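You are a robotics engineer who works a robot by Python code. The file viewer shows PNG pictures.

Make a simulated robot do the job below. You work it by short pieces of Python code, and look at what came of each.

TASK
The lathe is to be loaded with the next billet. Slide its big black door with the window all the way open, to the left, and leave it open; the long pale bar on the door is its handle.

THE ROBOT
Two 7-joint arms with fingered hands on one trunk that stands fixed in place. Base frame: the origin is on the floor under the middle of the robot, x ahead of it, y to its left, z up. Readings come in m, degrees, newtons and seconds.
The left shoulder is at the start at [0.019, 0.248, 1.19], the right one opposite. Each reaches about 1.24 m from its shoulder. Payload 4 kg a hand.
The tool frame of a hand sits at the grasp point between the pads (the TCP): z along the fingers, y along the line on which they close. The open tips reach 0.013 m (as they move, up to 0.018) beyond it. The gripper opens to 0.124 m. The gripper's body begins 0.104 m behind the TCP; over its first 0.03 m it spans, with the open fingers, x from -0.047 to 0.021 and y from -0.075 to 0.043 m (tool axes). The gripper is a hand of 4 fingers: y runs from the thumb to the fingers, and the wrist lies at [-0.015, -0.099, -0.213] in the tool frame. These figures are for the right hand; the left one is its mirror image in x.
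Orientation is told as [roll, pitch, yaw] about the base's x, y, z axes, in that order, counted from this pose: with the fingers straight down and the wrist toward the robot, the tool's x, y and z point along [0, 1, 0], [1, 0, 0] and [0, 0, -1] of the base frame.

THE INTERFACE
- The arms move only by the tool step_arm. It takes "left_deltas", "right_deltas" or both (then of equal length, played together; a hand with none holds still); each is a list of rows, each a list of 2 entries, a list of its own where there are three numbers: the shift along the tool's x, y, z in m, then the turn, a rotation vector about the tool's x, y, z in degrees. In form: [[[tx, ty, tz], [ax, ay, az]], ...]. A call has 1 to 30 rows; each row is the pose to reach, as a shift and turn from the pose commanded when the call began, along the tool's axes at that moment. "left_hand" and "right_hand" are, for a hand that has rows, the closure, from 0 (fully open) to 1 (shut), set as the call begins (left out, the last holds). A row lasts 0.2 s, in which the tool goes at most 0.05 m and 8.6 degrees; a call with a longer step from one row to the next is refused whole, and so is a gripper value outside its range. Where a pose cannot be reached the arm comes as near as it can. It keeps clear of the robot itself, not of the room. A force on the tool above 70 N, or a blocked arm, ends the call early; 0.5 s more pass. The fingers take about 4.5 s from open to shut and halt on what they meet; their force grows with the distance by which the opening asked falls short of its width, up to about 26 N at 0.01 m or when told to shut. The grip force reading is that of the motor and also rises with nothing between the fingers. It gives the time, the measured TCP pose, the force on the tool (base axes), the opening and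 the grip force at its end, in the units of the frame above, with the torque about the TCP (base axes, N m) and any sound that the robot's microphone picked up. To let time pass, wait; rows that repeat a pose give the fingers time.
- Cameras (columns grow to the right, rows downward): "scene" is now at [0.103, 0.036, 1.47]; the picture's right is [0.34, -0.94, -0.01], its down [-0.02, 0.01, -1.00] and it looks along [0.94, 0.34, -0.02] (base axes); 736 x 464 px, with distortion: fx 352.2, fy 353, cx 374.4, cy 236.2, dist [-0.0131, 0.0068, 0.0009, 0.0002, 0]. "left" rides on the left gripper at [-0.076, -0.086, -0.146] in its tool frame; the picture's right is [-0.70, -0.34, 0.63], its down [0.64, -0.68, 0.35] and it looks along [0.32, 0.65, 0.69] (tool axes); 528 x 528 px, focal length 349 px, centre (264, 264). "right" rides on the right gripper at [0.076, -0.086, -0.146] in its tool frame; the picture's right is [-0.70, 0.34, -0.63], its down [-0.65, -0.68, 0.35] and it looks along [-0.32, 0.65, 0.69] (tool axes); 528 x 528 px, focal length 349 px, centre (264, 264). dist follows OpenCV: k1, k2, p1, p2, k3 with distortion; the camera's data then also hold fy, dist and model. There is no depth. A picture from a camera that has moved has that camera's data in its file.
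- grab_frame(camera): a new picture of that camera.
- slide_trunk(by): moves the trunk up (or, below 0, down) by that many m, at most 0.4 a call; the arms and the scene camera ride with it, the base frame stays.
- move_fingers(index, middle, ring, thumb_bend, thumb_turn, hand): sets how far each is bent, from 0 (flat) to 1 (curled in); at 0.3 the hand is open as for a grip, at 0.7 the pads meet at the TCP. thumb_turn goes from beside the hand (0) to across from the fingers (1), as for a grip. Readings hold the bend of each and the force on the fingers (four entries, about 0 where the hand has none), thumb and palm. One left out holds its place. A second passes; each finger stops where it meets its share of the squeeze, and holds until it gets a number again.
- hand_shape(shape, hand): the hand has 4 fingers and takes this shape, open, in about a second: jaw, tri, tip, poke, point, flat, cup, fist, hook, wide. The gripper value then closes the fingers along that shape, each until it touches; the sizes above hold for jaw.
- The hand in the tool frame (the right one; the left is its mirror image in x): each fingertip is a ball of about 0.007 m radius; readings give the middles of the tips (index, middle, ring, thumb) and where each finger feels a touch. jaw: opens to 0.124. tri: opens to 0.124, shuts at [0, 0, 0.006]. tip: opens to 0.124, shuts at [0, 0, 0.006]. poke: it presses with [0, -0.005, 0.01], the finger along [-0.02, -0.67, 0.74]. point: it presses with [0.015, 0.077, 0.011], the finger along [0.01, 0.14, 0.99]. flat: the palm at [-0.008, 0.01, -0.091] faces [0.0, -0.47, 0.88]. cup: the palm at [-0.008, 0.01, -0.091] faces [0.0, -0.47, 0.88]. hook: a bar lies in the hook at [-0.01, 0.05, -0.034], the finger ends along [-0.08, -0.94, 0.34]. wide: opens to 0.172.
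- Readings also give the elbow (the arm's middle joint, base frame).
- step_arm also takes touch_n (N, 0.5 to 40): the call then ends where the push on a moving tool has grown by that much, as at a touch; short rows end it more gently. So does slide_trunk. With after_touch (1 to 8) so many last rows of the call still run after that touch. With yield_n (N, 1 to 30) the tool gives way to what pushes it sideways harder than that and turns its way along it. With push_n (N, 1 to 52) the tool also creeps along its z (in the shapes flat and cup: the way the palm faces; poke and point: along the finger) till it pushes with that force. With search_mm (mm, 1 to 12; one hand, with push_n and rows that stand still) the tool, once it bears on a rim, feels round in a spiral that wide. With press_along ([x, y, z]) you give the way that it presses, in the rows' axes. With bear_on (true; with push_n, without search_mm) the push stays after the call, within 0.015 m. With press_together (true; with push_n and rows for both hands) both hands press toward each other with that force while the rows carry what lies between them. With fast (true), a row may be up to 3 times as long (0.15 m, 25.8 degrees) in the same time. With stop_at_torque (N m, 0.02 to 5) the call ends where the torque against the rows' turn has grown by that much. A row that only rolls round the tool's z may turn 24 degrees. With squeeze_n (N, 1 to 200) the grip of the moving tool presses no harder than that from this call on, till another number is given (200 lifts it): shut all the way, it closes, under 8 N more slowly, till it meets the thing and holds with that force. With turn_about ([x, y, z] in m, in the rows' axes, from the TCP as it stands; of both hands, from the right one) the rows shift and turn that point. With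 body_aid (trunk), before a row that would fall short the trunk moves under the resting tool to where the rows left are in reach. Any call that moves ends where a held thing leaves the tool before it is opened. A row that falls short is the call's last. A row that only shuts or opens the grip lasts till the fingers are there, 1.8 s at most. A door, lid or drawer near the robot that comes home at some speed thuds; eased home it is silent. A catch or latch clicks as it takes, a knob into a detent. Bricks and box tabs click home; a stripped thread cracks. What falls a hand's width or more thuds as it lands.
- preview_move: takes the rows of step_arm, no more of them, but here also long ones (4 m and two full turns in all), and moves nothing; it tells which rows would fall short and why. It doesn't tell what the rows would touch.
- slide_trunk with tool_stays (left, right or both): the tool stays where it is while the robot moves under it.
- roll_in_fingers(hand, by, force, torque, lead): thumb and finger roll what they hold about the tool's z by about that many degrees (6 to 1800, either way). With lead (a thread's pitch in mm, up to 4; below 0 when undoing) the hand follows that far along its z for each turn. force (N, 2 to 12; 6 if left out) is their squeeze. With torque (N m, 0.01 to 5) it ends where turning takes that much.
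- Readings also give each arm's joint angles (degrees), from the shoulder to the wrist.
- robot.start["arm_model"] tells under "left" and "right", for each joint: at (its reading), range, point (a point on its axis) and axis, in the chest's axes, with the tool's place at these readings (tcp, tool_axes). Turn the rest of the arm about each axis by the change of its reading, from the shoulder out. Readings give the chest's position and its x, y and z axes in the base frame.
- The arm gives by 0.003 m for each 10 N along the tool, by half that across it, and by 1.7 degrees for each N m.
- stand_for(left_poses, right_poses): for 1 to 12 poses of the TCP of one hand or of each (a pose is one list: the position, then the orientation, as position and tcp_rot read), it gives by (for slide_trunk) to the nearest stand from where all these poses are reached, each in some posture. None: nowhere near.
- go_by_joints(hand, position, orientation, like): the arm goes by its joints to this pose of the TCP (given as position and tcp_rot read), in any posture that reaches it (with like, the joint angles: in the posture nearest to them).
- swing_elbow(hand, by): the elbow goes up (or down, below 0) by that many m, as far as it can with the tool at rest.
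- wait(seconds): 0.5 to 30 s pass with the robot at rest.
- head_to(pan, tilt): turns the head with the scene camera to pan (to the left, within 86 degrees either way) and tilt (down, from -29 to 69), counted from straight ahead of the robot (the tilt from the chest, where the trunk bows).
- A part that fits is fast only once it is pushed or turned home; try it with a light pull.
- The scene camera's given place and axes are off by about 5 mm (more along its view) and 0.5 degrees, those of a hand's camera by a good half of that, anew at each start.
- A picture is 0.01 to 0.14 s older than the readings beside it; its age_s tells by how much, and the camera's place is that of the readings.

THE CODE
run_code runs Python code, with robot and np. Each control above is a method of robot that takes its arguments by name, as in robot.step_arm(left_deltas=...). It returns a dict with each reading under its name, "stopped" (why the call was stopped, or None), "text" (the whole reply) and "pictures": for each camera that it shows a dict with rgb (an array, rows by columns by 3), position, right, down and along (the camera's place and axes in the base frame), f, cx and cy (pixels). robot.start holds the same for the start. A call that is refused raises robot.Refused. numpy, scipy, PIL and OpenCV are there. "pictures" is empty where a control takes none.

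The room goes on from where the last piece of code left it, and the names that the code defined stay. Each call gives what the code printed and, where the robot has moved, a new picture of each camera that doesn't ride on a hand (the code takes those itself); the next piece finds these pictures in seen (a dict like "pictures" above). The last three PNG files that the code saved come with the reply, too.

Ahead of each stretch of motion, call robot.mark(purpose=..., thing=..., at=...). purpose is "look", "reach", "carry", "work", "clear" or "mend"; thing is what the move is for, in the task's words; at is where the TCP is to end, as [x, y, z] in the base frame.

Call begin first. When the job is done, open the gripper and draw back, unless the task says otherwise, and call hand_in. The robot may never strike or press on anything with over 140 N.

Request:
begin()

```text
The code runs in /workdir/runs/start0.
time_s: 0.0
left_position: [0.5062, 0.5483, 1.4529]
left_tcp_rot: [-0.1, 0.1, -0.1]
left_contact_force: [0.0, 0.1, 0.0]
left_moment: [0.01, 0.03, -0.03]
left_gripper_width: 0.1236
left_finger_force: 0.1
left_shape: jaw
left_bend: [0.3, 0.3, 0.3, 0.3, 0.98]
left_finger forces: [0.0, 0.0, 0.0, 0.1, 0.0, 0.1]
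left_fingertips: [[-0.0076, 0.0686, 0.0048], [0.0085, 0.0688, 0.0049], [0.0262, 0.0695, -0.0003], [-0.0002, -0.0684, 0.0014]]
left_joint angles: [10.6, 114.7, 29.6, 101.7, 110.6, -84.2, 22.8]
left_elbow: [0.0189, 0.7126, 1.4255]
right_position: [0.6335, -0.0004, 1.4994]
right_tcp_rot: [-0.1, 0.1, -0.2]
right_contact_force: [0.3, -0.8, -0.9]
right_moment: [0.01, 0.01, 0.02]
right_gripper_width: 0.1237
right_finger_force: 0.1
right_shape: jaw
right_bend: [0.3, 0.3, 0.3, 0.3, 0.98]
right_finger forces: [0.1, 0.0, 0.1, 0.0, 0.0, 0.0]
right_fingertips: [[0.0087, 0.0688, 0.005], [-0.0085, 0.0684, 0.0052], [-0.0257, 0.0697, -0.0003], [0.0005, -0.0685, 0.0006]]
right_joint angles: [129.7, 24.1, -77.8, 88.6, -90.1, 102.2, -115.4]
right_elbow: [0.4027, -0.4286, 1.4931]
trunk travel left (down, up): [-0.348, 0.13]
chest position: [-0.0174, 0.0044, 1.1892]
chest axes: [[0.999, -0.0003, -0.0455], [0.0002, 1.0, -0.003], [0.0455, 0.003, 0.999]]
head pan, tilt: [19.9, -1.4]
at 0 s; pictures: scene
```

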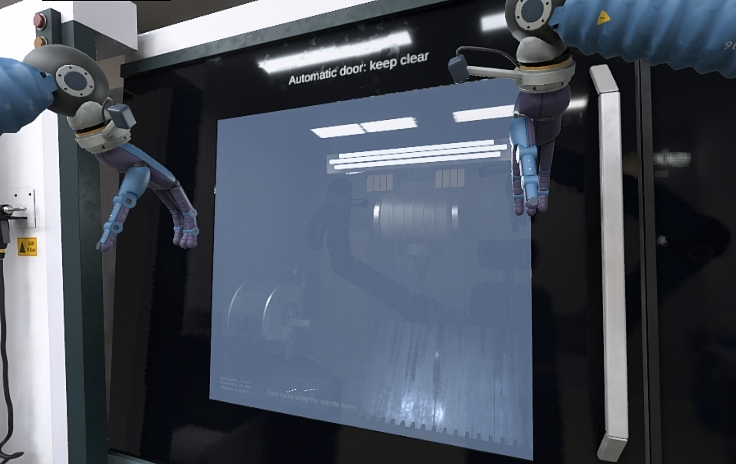

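```python
from PIL import Image
import json
def save(p,name,scale=1,crop=None):
    im=Image.fromarray(p['rgb'].astype(np.uint8))
    if crop: im=im.crop(crop)
    if scale!=1: im=im.resize((int(im.width*scale),int(im.height*scale)),Image.LANCZOS)
    im.save(name)
print(robot.start.keys())
print(robot.start['arm_model'])
P={}
for c in ['scene','left','right']:
    r=robot.grab_frame(camera=c)
    p=r['pictures'][c]; P[c+'0']=p
    print(c,{k:v for k,v in p.items() if k!='rgb'})
    save(p,c+'0.png',2)
```

```text
dict_keys(['stopped', 'text', 'time_s', 'left_position', 'left_tcp_rot', 'left_contact_force', 'left_moment', 'left_gripper_width', 'left_finger_force', 'left_shape', 'left_bend', 'left_finger forces', 'left_fingertips', 'left_joint angles', 'left_elbow', 'right_position', 'right_tcp_rot', 'right_contact_force', 'right_moment', 'right_gripper_width', 'right_finger_force', 'right_shape', 'right_bend', 'right_finger forces', 'right_fingertips', 'right_joint angles', 'right_elbow', 'trunk travel left (down, up)', 'chest position', 'chest axes', 'head pan, tilt', 'pictures', 'arm_model'])
{'left': {'at': [10.59, 114.66, 29.62, 101.71, 110.62, -84.21, 22.82], 'range': [[-66.0, 170.0], [-23.0, 147.0], [-147.0, 147.0], [2.0, 144.0], [-164.0, 164.0], [-115.0, 115.0], [-172.0, 172.0]], 'point': [[0.036, 0.1592, 0.0024], [0.036, 0.2445, 0.0027], [0.0238, 0.386, 0.067], [0.0235, 0.7088, 0.2393], [0.1447, 0.6802, 0.3364], [0.396, 0.5536, 0.5018], [0.4311, 0.5538, 0.4595]], 'axis': [[0.0001, -1.0, -0.003], [0.9824, -0.0004, 0.187], [0.0782, -0.9075, -0.4126], [0.6332, 0.3649, -0.6826], [-0.7699, 0.3878, -0.5069], [-0.2976, -0.9207, -0.2524], [-0.6393, -0.0041, 0.7689]], 'slides': [False, False, False, False, False, False, False], 'tcp': [0.5051, 0.5396, 0.2935], 'tool_axes':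 [[-0.0007, 1.0, 0.0047], [0.9989, 0.0005, 0.0478], [0.0478, 0.0048, -0.9988]]}, 'right': {'at': [129.73, 24.13, -77.83, 88.62, -90.07, 102.17, -115.38], 'range': [[-66.0, 170.0], [-23.0, 147.0], [-147.0, 147.0], [2.0, 144.0], [-164.0, 164.0], [-115.0, 115.0], [-172.0, 172.0]], 'point': [[0.0361, -0.1663, 0.0014], [0.0361, -0.2517, 0.0012], [0.1453, -0.3157, 0.0923], [0.4063, -0.4326, 0.3204], [0.4606, -0.3131, 0.4082], [0.5219, -0.0256, 0.5501], [0.5571, -0.0254, 0.5078]], 'axis': [[0.0001, -1.0, -0.003], [0.6417, 0.0024, -0.7669], [0.7, -0.4105, 0.5844], [-0.6934, -0.1946, 0.6938], [0.1879, 0.8807, 0.4348], [-0.6947, 0.4321, -0.575], [0.6391, 0.004, -0.7691]], 'slides': [False, False, False, False, False, False, False], 'tcp': [0.631, -0.0095, 0.342], 'tool_axes': [[0.0004, 1.0, 0.0056], [0.9989, -0.0007, 0.0475], [0.0475, 0.0056, -0.9989]]}}
scene {'position': array([0.103, 0.036, 1.47 ]), 'right': array([ 0.34  , -0.9404, -0.0126]), 'down': array([-0.0229,  0.0052, -0.9997]), 'along': array([ 0.9402,  0.3402, -0.0198]), 'f': 352.2, 'cx': 374.4, 'cy': 236.2, 'fy': 353.0, 'dist': array([-0.0131,  0.0068,  0.0009,  0.0002,  0.    ]), 'model': 'radial', 'age_s': 0.047}
left {'position': array([0.4196, 0.4734, 1.5983]), 'right': array([-0.3382, -0.697 , -0.6323]), 'down': array([-0.6818,  0.6446, -0.346 ]), 'along': array([ 0.6487,  0.3141, -0.6932]), 'f': 348.9, 'cx': 264.0, 'cy': 264.0, 'age_s': 0.029}
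right {'position': array([0.5484, 0.0742, 1.6435]), 'right': array([ 0.3378, -0.6961,  0.6336]), 'down': array([-0.6834, -0.6443, -0.3435]), 'along': array([ 0.6473, -0.3169, -0.6932]), 'f': 348.9, 'cx': 264.0, 'cy': 264.0, 'age_s': 0.048}
at 0 s; pictures: scene0.png, left0.png, right0.png
```

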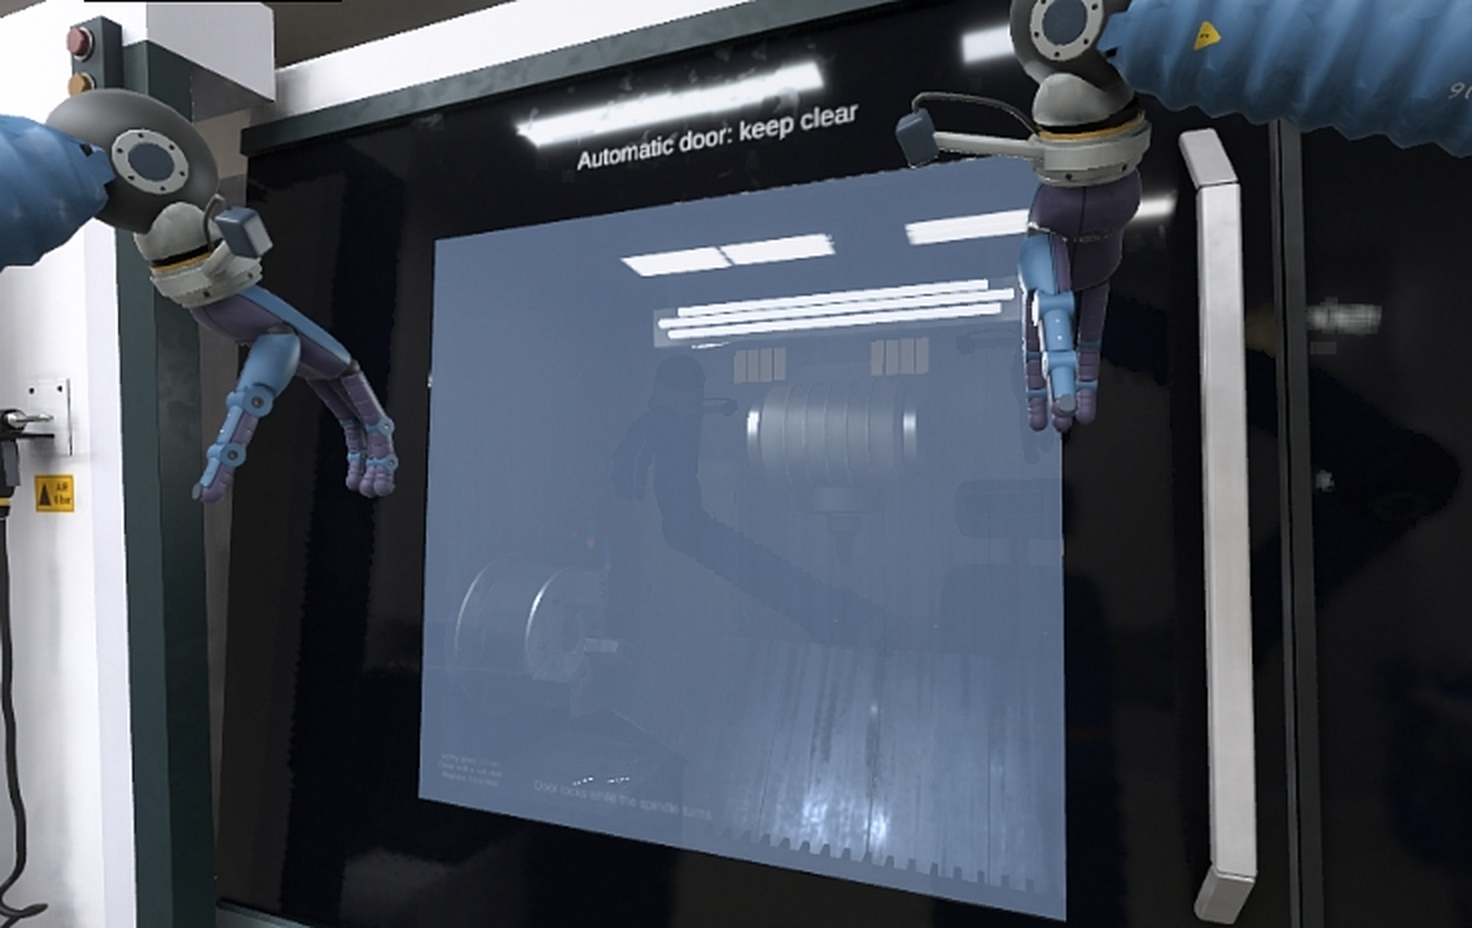

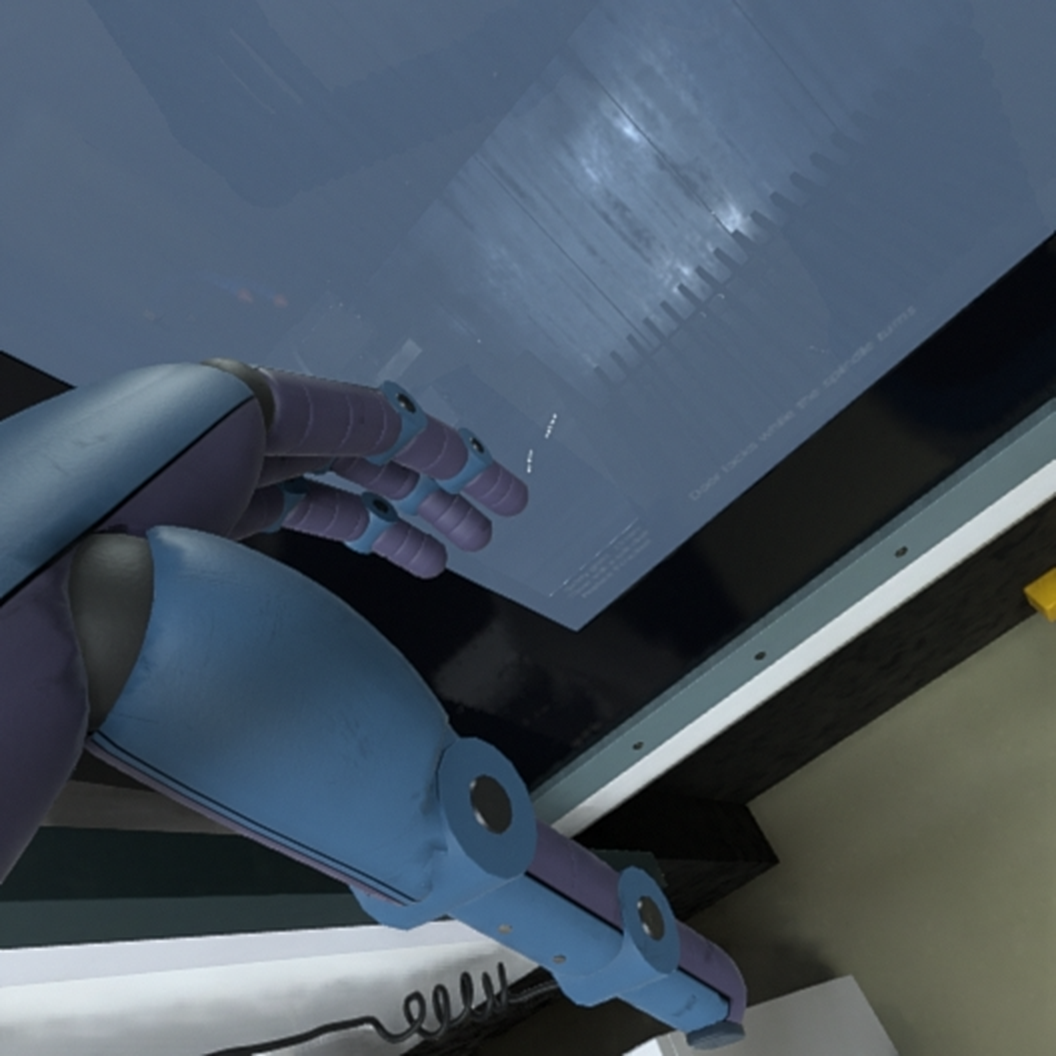

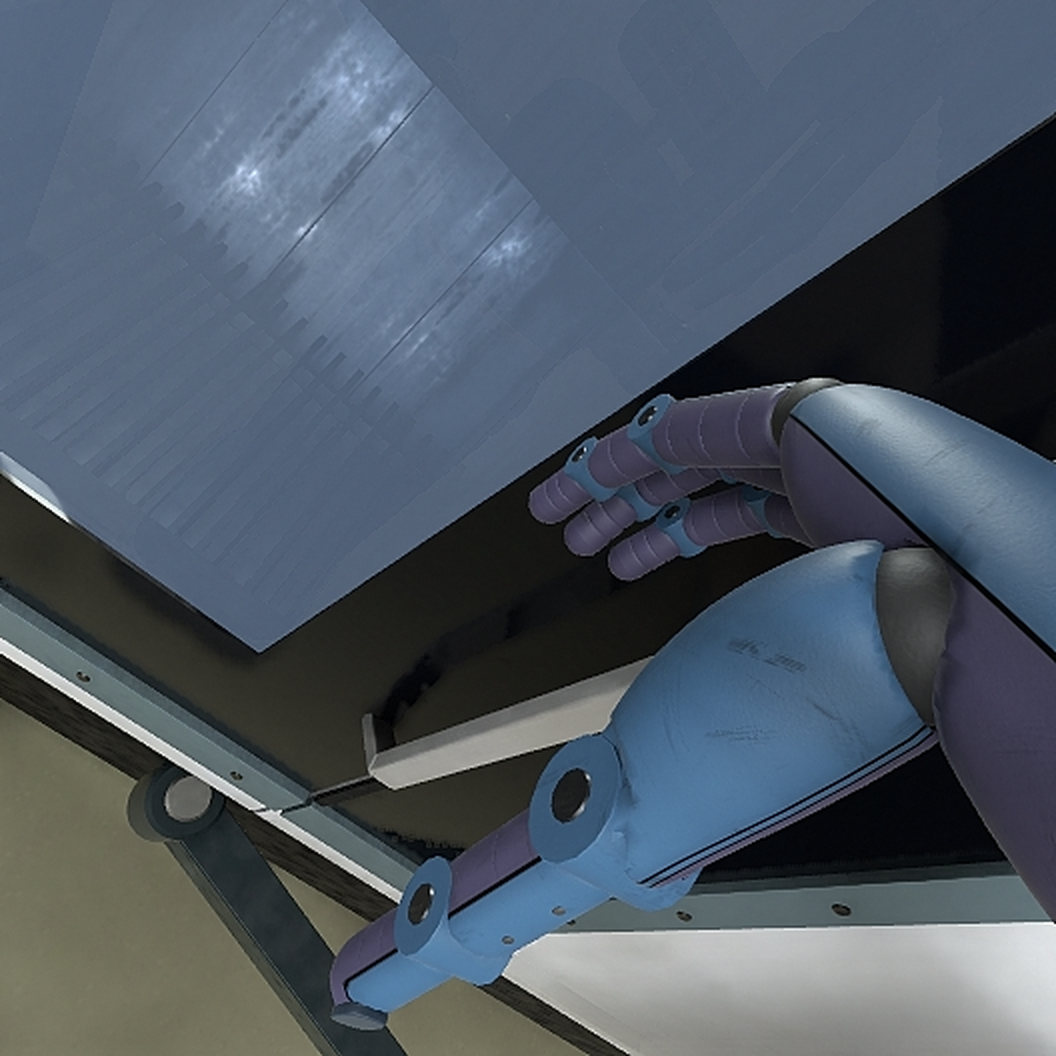

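```python
import cv2
def ray(p,u,v):
    fy=p.get('fy',p['f'])
    if 'dist' in p and p['dist'] is not None:
        K=np.array([[p['f'],0,p['cx']],[0,fy,p['cy']],[0,0,1]])
        x,y=cv2.undistortPoints(np.array([[[u,v]]],float),K,np.array(p['dist']))[0,0]
    else: x,y=(u-p['cx'])/p['f'],(v-p['cy'])/fy
    d=np.array(p['along'])+x*np.array(p['right'])+y*np.array(p['down'])
    return np.array(p['position']),d/np.linalg.norm(d)
def tri(*rs):
    A=np.zeros((3,3));b=np.zeros(3)
    for o,d in rs:
        M=np.eye(3)-np.outer(d,d);A+=M;b+=M@o
    X=np.linalg.solve(A,b)
    return X.round(4),[round(float(np.linalg.norm(np.cross(X-o,d))),4) for o,d in rs]
def proj(p,X):
    v=np.array(X)-p['position'];z=v@p['along'];x=v@p['right']/z;y=v@p['down']/z
    if 'dist' in p:
        k1,k2,p1,p2,k3=p['dist'];r2=x*x+y*y;s=1+k1*r2+k2*r2*r2
        x,y=x*s+2*p1*x*y+p2*(r2+2*x*x),y*s+p1*(r2+2*y*y)+2*p2*x*y
    return np.array([p['cx']+p['f']*x,p['cy']+p.get('fy',p['f'])*y])
S,L,R=P['scene0'],P['left0'],P['right0']
print('BL',tri(ray(S,209.3,398.3),ray(L,289,315)))
print('BR',tri(ray(S,533,460.3),ray(R,130.3,326.3)))
print('h1',tri(ray(S,607.5,436.5),ray(R,186,385)))
print('h2',tri(ray(S,627.5,439.5),ray(R,196,394.5)))
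save(S,'a.png',8,(580,400,660,464))
save(R,'b.png',8,(160,320,280,420))
save(S,'c.png',8,(570,50,660,130))
```

```text
BL (array([0.778 , 0.7211, 1.0558]), [0.0026, 0.0026])
BR (array([ 0.7818, -0.0193,  1.0543]), [0.004, 0.004])
h1 (array([ 0.7206, -0.1193,  1.1516]), [0.0045, 0.0045])
h2 (array([ 0.7173, -0.1422,  1.153 ]), [0.0025, 0.0025])
at 0 s; pictures: a.png, b.png, c.png
```

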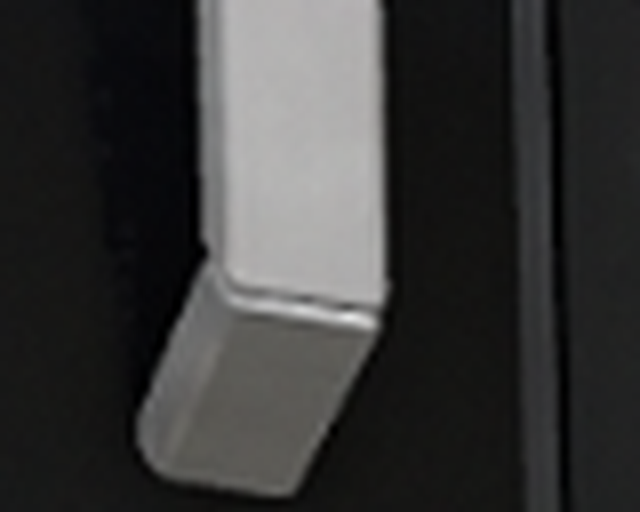

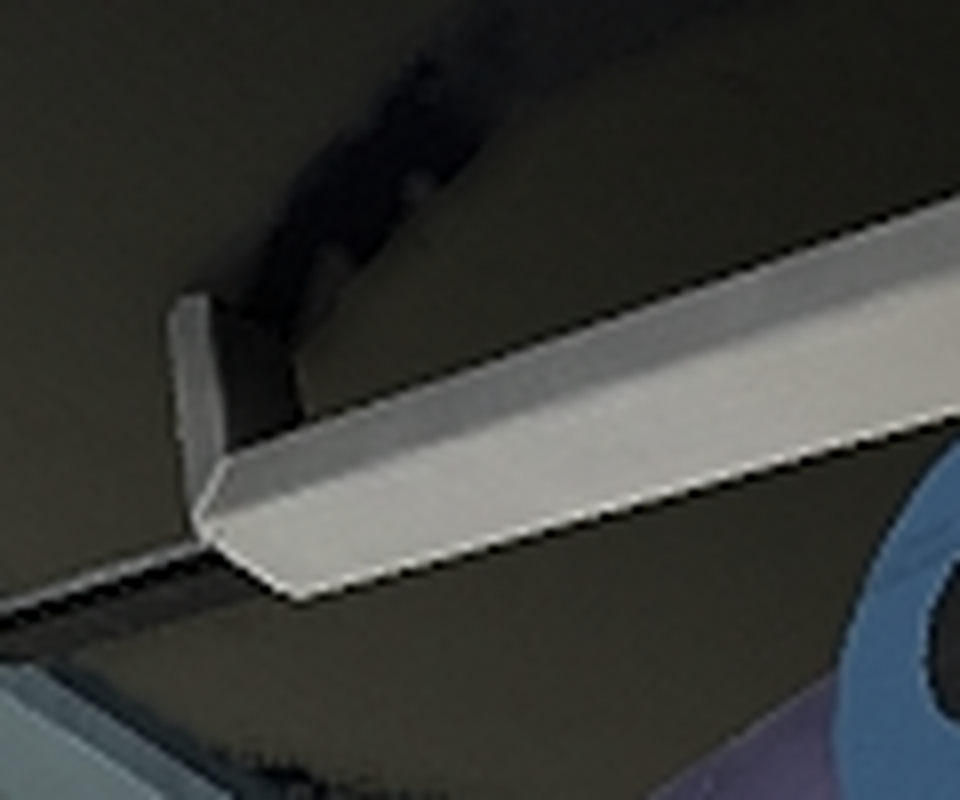

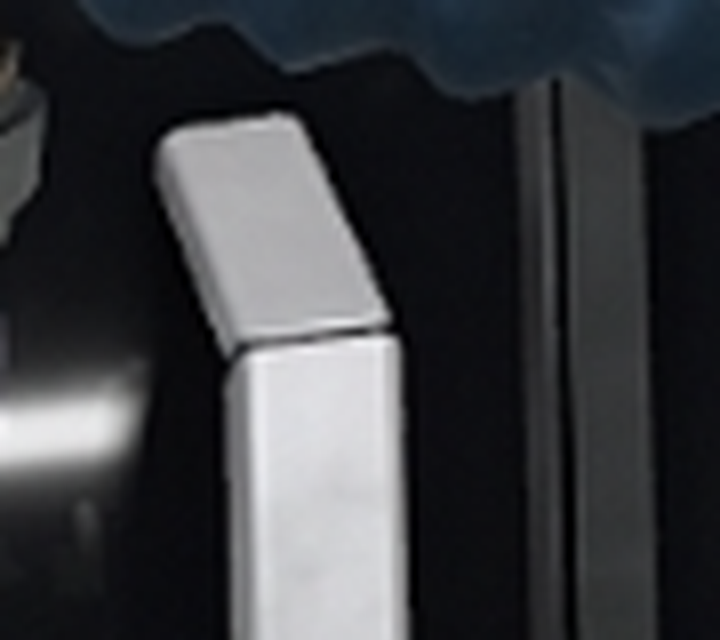

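```python
def onx(p,u,v,x):
    o,d=ray(p,u,v);return (o+d*(x-o[0])/d[0]).round(4)
def ony(p,u,v,y):
    o,d=ray(p,u,v);return (o+d*(y-o[1])/d[1]).round(4)
def onz(p,u,v,z):
    o,d=ray(p,u,v);return (o+d*(z-o[2])/d[2]).round(4)
print('front-left',tri(ray(S,580+222/8-.5,400+285/8-.5),ray(R,160+205/8-.5,320+530/8-.5)))
print('front-right',tri(ray(S,580+386/8-.5,400+305/8-.5),ray(R,160+300/8-.5,320+598/8-.5)))
print('foot',tri(ray(S,580+150/8-.5,400+470/8-.5),ray(R,160+170/8-.5,320+315/8-.5)))
print('back-left', ony(R,160+232/8-.5,320+457/8-.5,-0.118),ony(R,160+205/8-.5,320+530/8-.5,-0.118), ony(R,279.5,320+192/8-.5,-0.118),ony(R,279.5,320+265/8-.5,-0.118))
print('top',onx(S,570+248/8-.5,50+350/8-.5,0.72),onx(S,570+400/8-.5,50+338/8-.5,0.72))
print('door right edge',onx(S,640,200,0.78))
print('door TL',onx(S,122,78,0.78),'BL',onx(S,108,450,0.78))
print('win TL',onx(S,217.5,119.5,0.78))
for u,v in [(108,450),(103,260),(97,60),(86,450),(68,450),(80,260),(61,260),(74,25)]:
    print(u,v,[onx(S,u,v,x) for x in (0.6,0.7)])
for u,v in [(0,413),(0,450),(0,474),(327,427),(332,440),(389,430),(374,401)]:
    print('L',u,v,onz(L,u,v,0),ony(L,u,v,0.9))
save(S,'a.png',4,(0,0,260,464))
im=np.clip((L['rgb']/255.)**0.5*255,0,255); save({'rgb':im},'b.png',3,(0,330,528,528))
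im=np.clip((S['rgb']/255.)**0.5*255,0,255); save({'rgb':im},'c.png',2)
```

```text
front-left (array([ 0.718 , -0.1179,  1.1548]), [0.004, 0.004])
front-right (array([ 0.7175, -0.1425,  1.1557]), [0.0023, 0.0023])
foot (array([ 0.7758, -0.1178,  1.0828]), [0.0027, 0.0027])
back-left [ 0.73   -0.118   1.1601] [ 0.7146 -0.118   1.1653] [ 0.7452 -0.118   1.3547] [ 0.732  -0.118   1.3608]
top [ 0.72   -0.106   1.6704] [ 0.72   -0.1304  1.6693]
door right edge [ 0.78   -0.1745  1.5119]
door TL [0.78   1.0121 1.8936] BL [0.78   1.1097 0.8431]
win TL [0.78   0.682  1.7406]
108 450 [array([0.6   , 0.8242, 1.0098]), array([0.7   , 0.9828, 0.9172])]
103 260 [array([0.6   , 0.8233, 1.4131]), array([0.7   , 0.9817, 1.4017])]
97 60 [array([0.6   , 0.8261, 1.8299]), array([0.7   , 0.9851, 1.9023])]
86 450 [array([0.6   , 0.8957, 0.9953]), array([0.7   , 1.0687, 0.8997])]
68 450 [array([0.6   , 0.9576, 0.9827]), array([0.7   , 1.1431, 0.8847])]
80 260 [array([0.6   , 0.8977, 1.4118]), array([0.7   , 1.0711, 1.4001])]
61 260 [array([0.6   , 0.9631, 1.4107]), array([0.7   , 1.1496, 1.3988])]
74 25 [array([0.6   , 0.8963, 1.9167]), array([0.7   , 1.0694, 2.0066])]
L 0 413 [3.1241 5.3971 0.    ] [0.6539 0.9    1.4598]
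L 0 450 [2.5861 5.2182 0.    ] [0.6144 0.9    1.4546]
L 0 474 [2.287  5.1188 0.    ] [0.5911 0.9    1.4515]
L 327 427 [0.8635 1.2806 0.    ] [0.6542 0.9    0.7536]
L 332 440 [0.8048 1.2853 0.    ] [0.622  0.9    0.7585]
L 389 430 [0.719  1.0204 0.    ] [0.6531 0.9    0.3517]
L 374 401 [0.846  1.0134 0.    ] [0.7564 0.9    0.3357]
at 0 s; pictures: a.png, b.png, c.png
```

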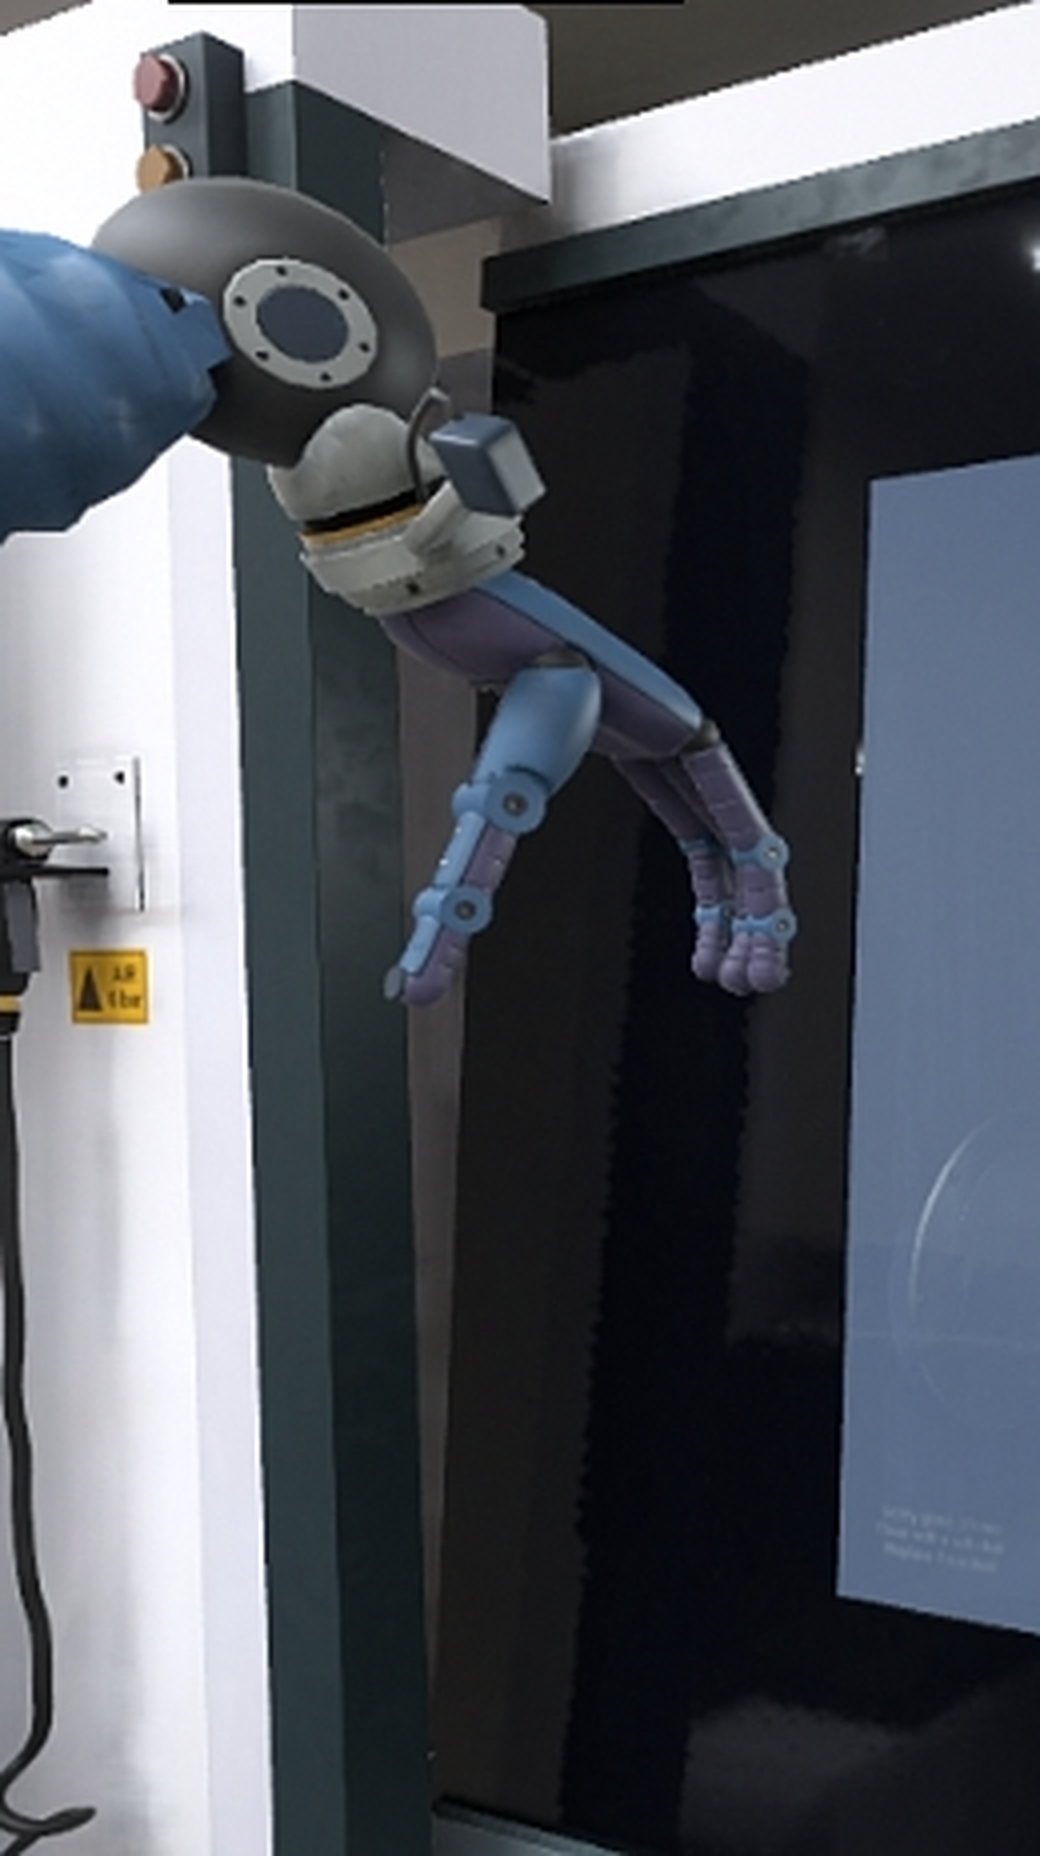

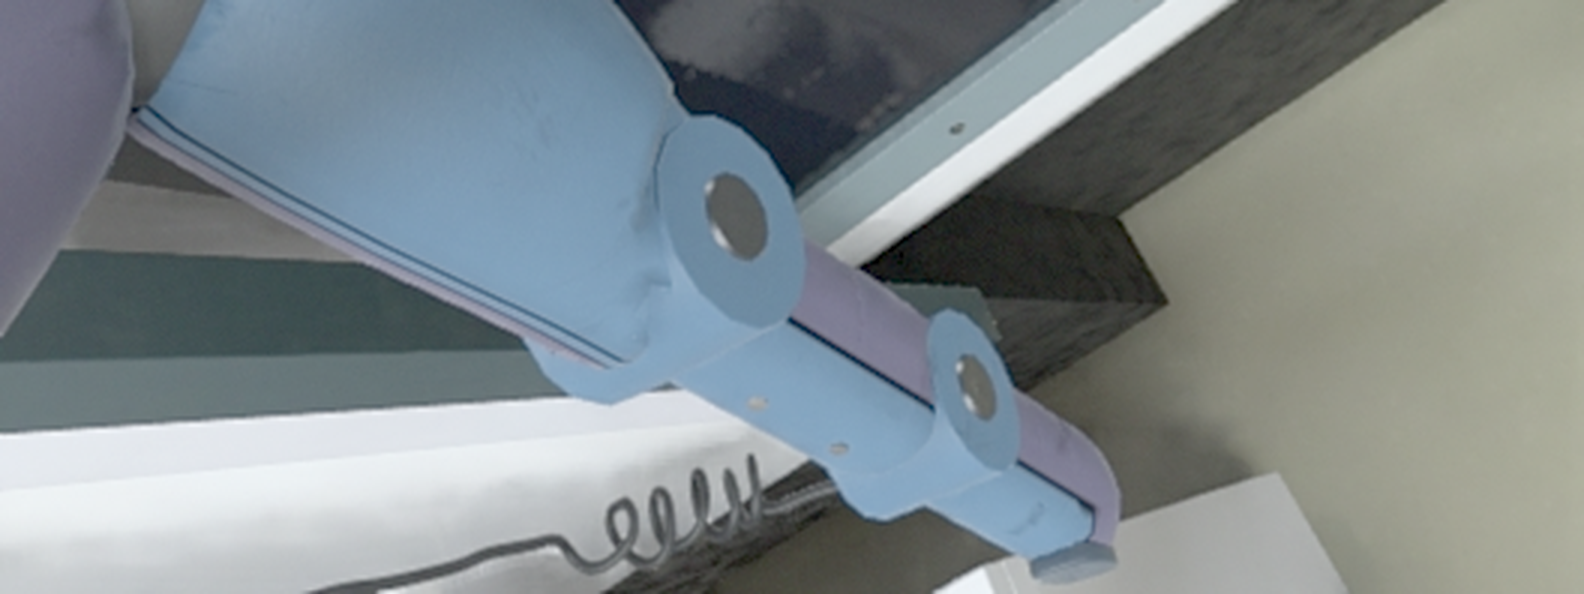

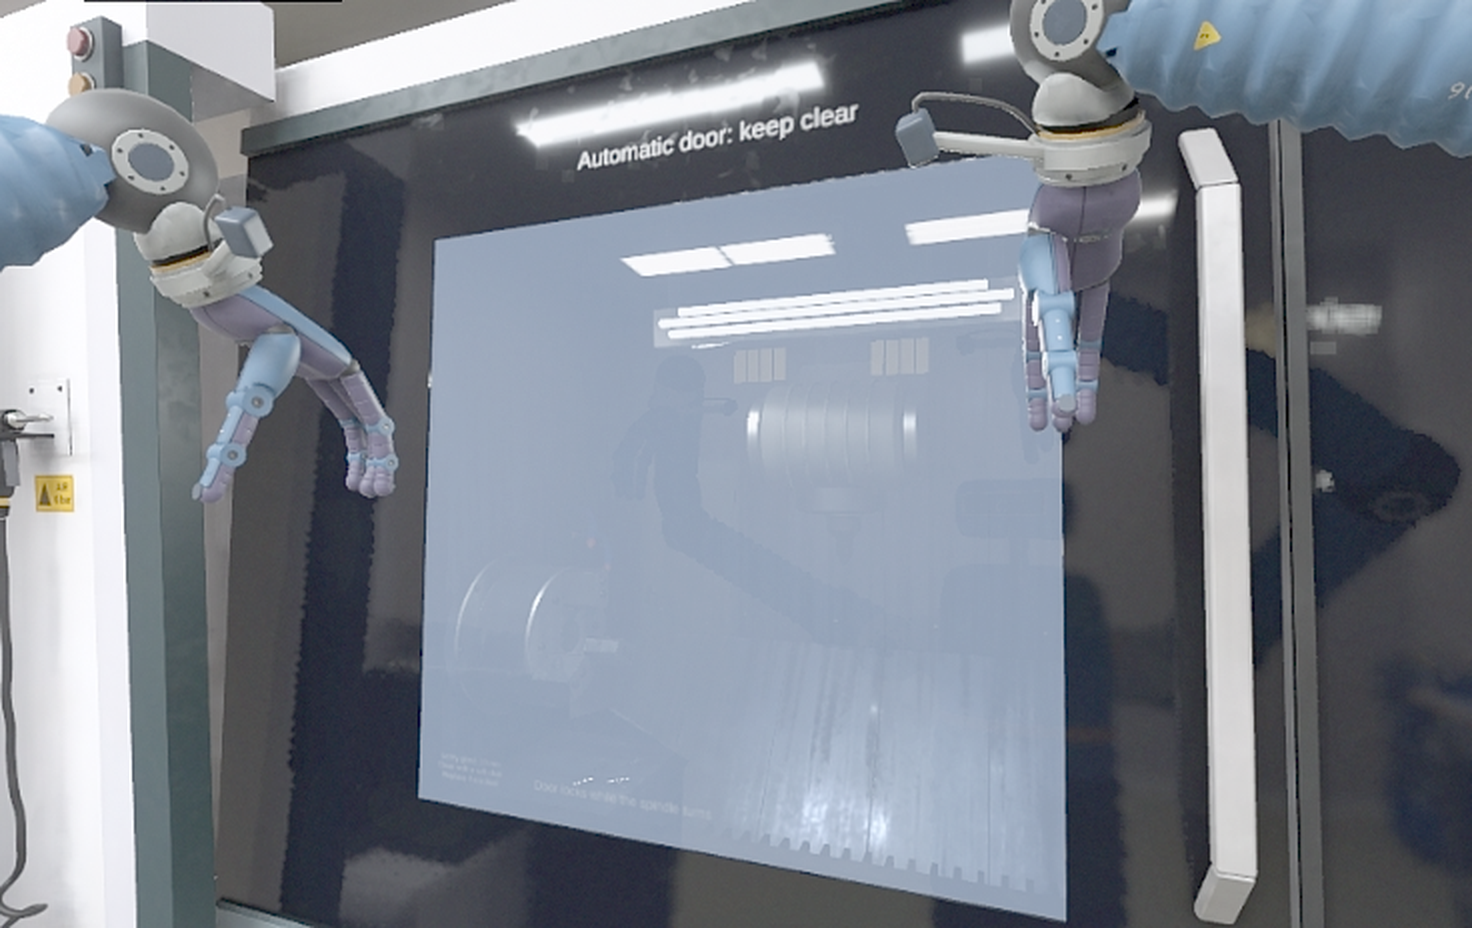

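```python
robot.mark(purpose="look",thing="the door's handle and the room beside it",at=list(robot.start['left_position']))
r=robot.head_to(pan=-22,tilt=8)
print(r['text'])
S1=robot.grab_frame(camera='scene')['pictures']['scene']
print({k:v for k,v in S1.items() if k!='rgb'})
im=np.clip((S1['rgb']/255.)**0.7*255,0,255); save({'rgb':im},'c.png',2)
```

```text
time_s: 1.5
left_position: [0.5062, 0.5483, 1.4528]
left_tcp_rot: [-0.1, 0.1, -0.1]
left_contact_force: [-0.5, 0.0, -0.1]
left_moment: [-0.03, -0.03, 0.04]
left_gripper_width: 0.1236
left_finger_force: 0.1
left_shape: jaw
left_bend: [0.3, 0.3, 0.3, 0.3, 0.98]
left_finger forces: [0.0, 0.0, 0.0, 0.0, 0.0, 0.1]
left_fingertips: [[-0.0076, 0.0686, 0.0048], [0.0085, 0.0688, 0.0049], [0.0262, 0.0695, -0.0003], [-0.0002, -0.0684, 0.0014]]
left_joint angles: [10.6, 114.7, 29.6, 101.7, 110.7, -84.2, 22.8]
left_elbow: [0.0154, 0.7156, 1.4256]
right_position: [0.6335, -0.0002, 1.4993]
right_tcp_rot: [-0.2, 0.1, -0.1]
right_contact_force: [-0.3, 0.9, -0.6]
right_moment: [0.01, 0.01, -0.03]
right_gripper_width: 0.1237
right_finger_force: 0.0
right_shape: jaw
right_bend: [0.3, 0.3, 0.3, 0.3, 0.98]
right_finger forces: [0.0, 0.0, 0.1, 0.0, 0.0, 0.0]
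right_fingertips: [[0.0087, 0.0688, 0.005], [-0.0085, 0.0684, 0.0052], [-0.0257, 0.0697, -0.0003], [0.0005, -0.0685, 0.0006]]
right_joint angles: [129.7, 24.1, -77.8, 88.6, -90.1, 102.2, -115.4]
right_elbow: [0.4027, -0.4286, 1.4931]
trunk travel left (down, up): [-0.348, 0.13]
chest position: [-0.0174, 0.0044, 1.1892]
chest axes: [[0.999, -0.0001, -0.0455], [0.0, 1.0, -0.003], [0.0455, 0.003, 0.999]]
head pan, tilt: [-22.0, 8.1]
{'position': array([ 0.1041, -0.0316,  1.4545]), 'right': array([-0.3738, -0.9273,  0.0198]), 'down': array([-0.1748,  0.0495, -0.9834]), 'along': array([ 0.9109, -0.3711, -0.1806]), 'f': 352.2, 'cx': 374.4, 'cy': 236.2, 'fy': 353.0, 'dist': array([-0.0131,  0.0068,  0.0009,  0.0002,  0.    ]), 'model': 'radial', 'age_s': 0.044}
at 1 s; pictures: scene, c.png
```

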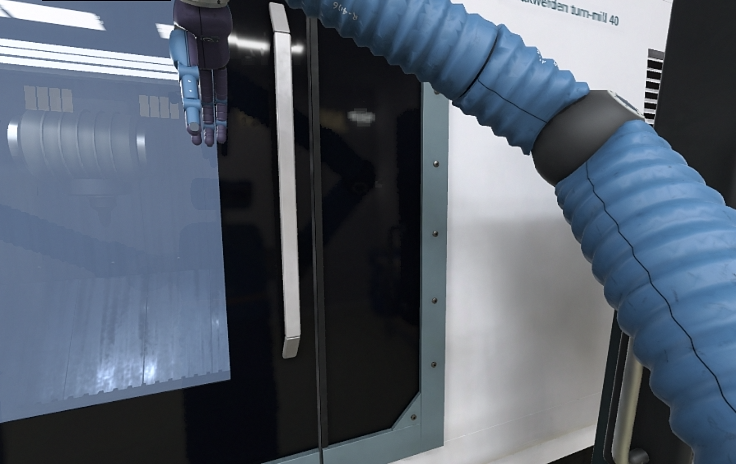

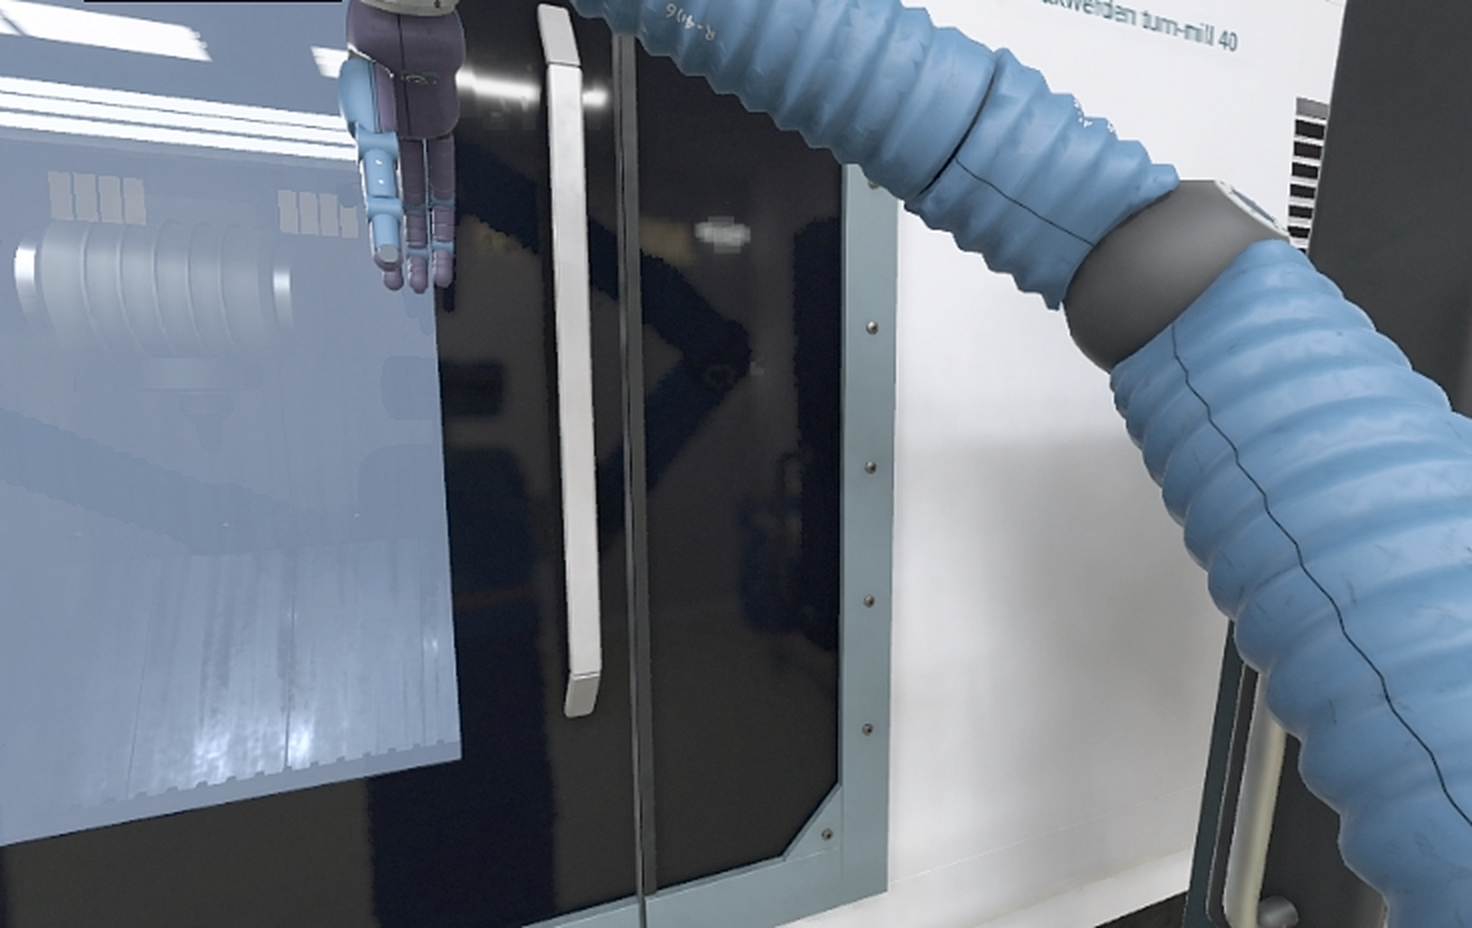

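```python
from scipy.spatial.transform import Rotation as Rot, Slerp
from scipy.optimize import least_squares
im=np.clip((S1['rgb']/255.)**0.5*1.8*255,0,255); save({'rgb':im},'a.png',4,(300,60,460,420))
save(S1,'b.png',8,(260,0,320,60))
save(S1,'c.png',8,(260,310,320,370))
print('BR',tri(ray(S,533,460.3),ray(R,130.3,326.3),ray(S1,230.3,379)))
print('fl',tri(ray(S,580+222/8-.5,400+285/8-.5),ray(R,160+205/8-.5,320+530/8-.5),ray(S1,286,337)))
print('fr',tri(ray(S,580+386/8-.5,400+305/8-.5),ray(R,160+300/8-.5,320+598/8-.5),ray(S1,300,335)))
print('top r',ony(S1,290.3,33,-0.1425),ony(S,570+400/8-.5,50+338/8-.5,-0.1425),tri(ray(S1,290.3,33),ray(S,570+400/8-.5,50+338/8-.5)))
R0=np.array([[0,1,0],[1,0,0],[0,0,-1]],float).T
def rpy2R(a): return Rot.from_euler('xyz',a,degrees=True).as_matrix()@R0
def R2rpy(M): return Rot.from_matrix(M@R0.T).as_euler('xyz',degrees=True)
AM=robot.start['arm_model']
def fk(side,q,st=r):
    m=AM[side];Rm=np.eye(3);t=np.zeros(3);pts=[]
    for i in range(7):
        p=np.array(m['point'][i]);a=np.array(m['axis'][i]);a=a/np.linalg.norm(a)
        pts.append(Rm@p+t)
        Ri=Rot.from_rotvec(a*np.radians(q[i]-m['at'][i])).as_matrix()
        t=t+Rm@(p-Ri@p);Rm=Rm@Ri
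    C=np.array(st['chest axes']).T;c=np.array(st['chest position'])
    return C@(Rm@np.array(m['tcp'])+t)+c, C@Rm@np.array(m['tool_axes']).T, np.array([C@p+c for p in pts])
def ik(side,p,M,q0,w=0.0005):
    lo,hi=np.array(AM[side]['range']).T
    def f(q):
        a,B,_=fk(side,q);return np.r_[(a-p)*10,Rot.from_matrix(B@M.T).as_rotvec()*3,w*(q-q0)]
    s=least_squares(f,np.clip(q0,lo+1,hi-1),bounds=(lo,hi));return s.x,np.linalg.norm(s.fun[:6])
lean=np.radians(4.3)
bar=np.array([np.sin(lean),0,np.cos(lean)]);nrm=np.array([np.cos(lean),0,-np.sin(lean)])
def G(sign,yaw=0,pitch=0):
    z=nrm;y=np.array([0,sign,0.]);M=np.c_[np.cross(y,z),y,z]
    return Rot.from_rotvec(bar*np.radians(yaw)).as_matrix()@Rot.from_rotvec([0,np.radians(pitch),0]).as_matrix()@M
np.set_printoptions(precision=3,suppress=True,linewidth=160)
qL=np.array(r['left_joint angles']);pL=np.array(r['left_position']);ML=rpy2R(r['left_tcp_rot'])
for sign,yaw in [(1,0),(1,-20),(-1,0),(-1,15)]:
    M=G(sign,yaw);q=qL.copy();print(sign,yaw,R2rpy(M),np.degrees(Rot.from_matrix(M@ML.T).magnitude()))
    sl=Slerp([0,1],Rot.from_matrix([ML,M]))
    for s in np.linspace(0,1,13)[1:]:
        q,e=ik('left',pL+(np.array([0.64,-0.13,1.27])-pL)*s,sl(s).as_matrix(),q)
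    for y in np.arange(-0.13,0.95,0.15):
        q,e=ik('left',np.array([0.745,y,1.27]),M,q);print('  ',round(y,2),q.round(0),round(e,3),fk('left',q)[2][3])
```

```text
BR (array([ 0.7803, -0.0165,  1.0555]), [0.0016, 0.0066, 0.0051])
fl (array([ 0.7168, -0.1152,  1.1558]), [0.0022, 0.0061, 0.0042])
fr (array([ 0.7167, -0.1402,  1.156 ]), [0.0007, 0.0043, 0.0039])
top r [ 0.7941 -0.1425  1.695 ] [ 0.7649 -0.1425  1.6838] (array([ 0.7219, -0.1309,  1.6699]), [0.0, 0.0])
1 0 [-85.7   0.   90. ] 117.60997079340157
   -0.13 [ -66.  147.   84.  122.   25. -100.  172.] 2.149 [0.444 0.502 1.354]
   0.02 [ -66.  147.   83.  121.   24. -112.  172.] 1.146 [0.444 0.502 1.353]
   0.17 [ -66.  140.   81.  122.   22. -115.  172.] 0.713 [0.412 0.557 1.339]
   0.32 [ -66.  123.   79.  126.   19. -103.  172.] 0.445 [0.312 0.666 1.298]
   0.47 [-66. 108.  77. 124.  14. -89. 172.] 0.165 [0.205 0.731 1.255]
   0.62 [-66.  97.  76. 117.  12. -72. 170.] 0.0 [0.117 0.76  1.219]
   0.77 [-66.  91.  77. 105.  13. -54. 165.] 0.0 [0.065 0.768 1.199]
   0.92 [-65.  90.  77.  88.  18. -37. 158.] 0.0 [0.059 0.769 1.197]
1 -20 [-85.958   1.469  70.052] 107.142991739529
   -0.13 [-66. 147.  84. 121.  27. -87. 172.] 1.556 [0.444 0.502 1.354]
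   0.02 [ -66.  147.   84.  120.   26. -100.  172.] 0.779 [0.444 0.502 1.353]
   0.17 [-66. 130.  82. 127.  23. -91. 172.] 0.541 [0.357 0.624 1.318]
   0.32 [-66. 114.  79. 128.  19. -77. 172.] 0.25 [0.245 0.711 1.272]
   0.47 [-66. 100.  77. 124.  15. -61. 171.] 0.0 [0.14  0.754 1.229]
   0.62 [-65.  91.  77. 114.  19. -44. 162.] 0.0 [0.065 0.768 1.2  ]
   0.77 [-66.  88.  78.  99.  30. -28. 148.] 0.0 [0.037 0.77  1.189]
   0.92 [-66.  90.  78.  79.  66. -15. 111.] 0.002 [0.053 0.769 1.195]
-1 0 [ 85.7   0.  -90. ] 117.60120683262484
   -0.13 [-66. 147.  80. 119.  14. -41.  10.] 0.52 [0.445 0.502 1.351]
   0.02 [-65. 137.  78. 123.  14. -40.   8.] 0.0 [0.394 0.578 1.34 ]
   0.17 [-60. 120.  73. 125.  17. -26.   1.] 0.0 [0.284 0.68  1.313]
   0.32 [-42. 108.  52. 122.  24.  -8.  -8.] 0.001 [0.169 0.734 1.309]
   0.47 [-11. 105.  16. 113.  15.  11.   1.] 0.001 [0.087 0.748 1.323]
   0.62 [  3. 104.  -1.  99.  12.  29.   3.] 0.0 [0.054 0.754 1.315]
   0.77 [ -3. 104.   1.  80.  11.  47.   3.] 0.0 [0.066 0.754 1.309]
   0.92 [-29. 110.  13.  51.  24.  69.  -1.] 0.001 [0.145 0.736 1.325]
-1 15 [ 85.846   1.112 -75.04 ] 109.61850565252817
   -0.13 [-66. 147.  81. 121.  18. -53.   8.] 0.943 [0.445 0.502 1.352]
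   0.02 [-65. 143.  79. 123.  17. -61.   7.] 0.0 [0.426 0.531 1.35 ]
   0.17 [-63. 125.  77. 127.  18. -49.   2.] 0.0 [0.324 0.652 1.317]
   0.32 [-60. 109.  73. 126.  24. -33.  -9.] 0.0 [0.205 0.728 1.276]
   0.47 [-53.  97.  66. 119.  48. -18. -38.] 0.001 [0.109 0.76  1.235]
   0.62 [ -53.   90.   68.  107.  109.  -17. -103.] 0.003 [0.058 0.769 1.2  ]
   0.77 [ -51.   89.   67.   90.  144.  -28. -141.] 0.001 [0.048 0.769 1.193]
   0.92 [ -55.   94.   68.   67.  161.  -44. -159.] 0.001 [0.084 0.765 1.215]
at 1 s; pictures: a.png, b.png, c.png
```

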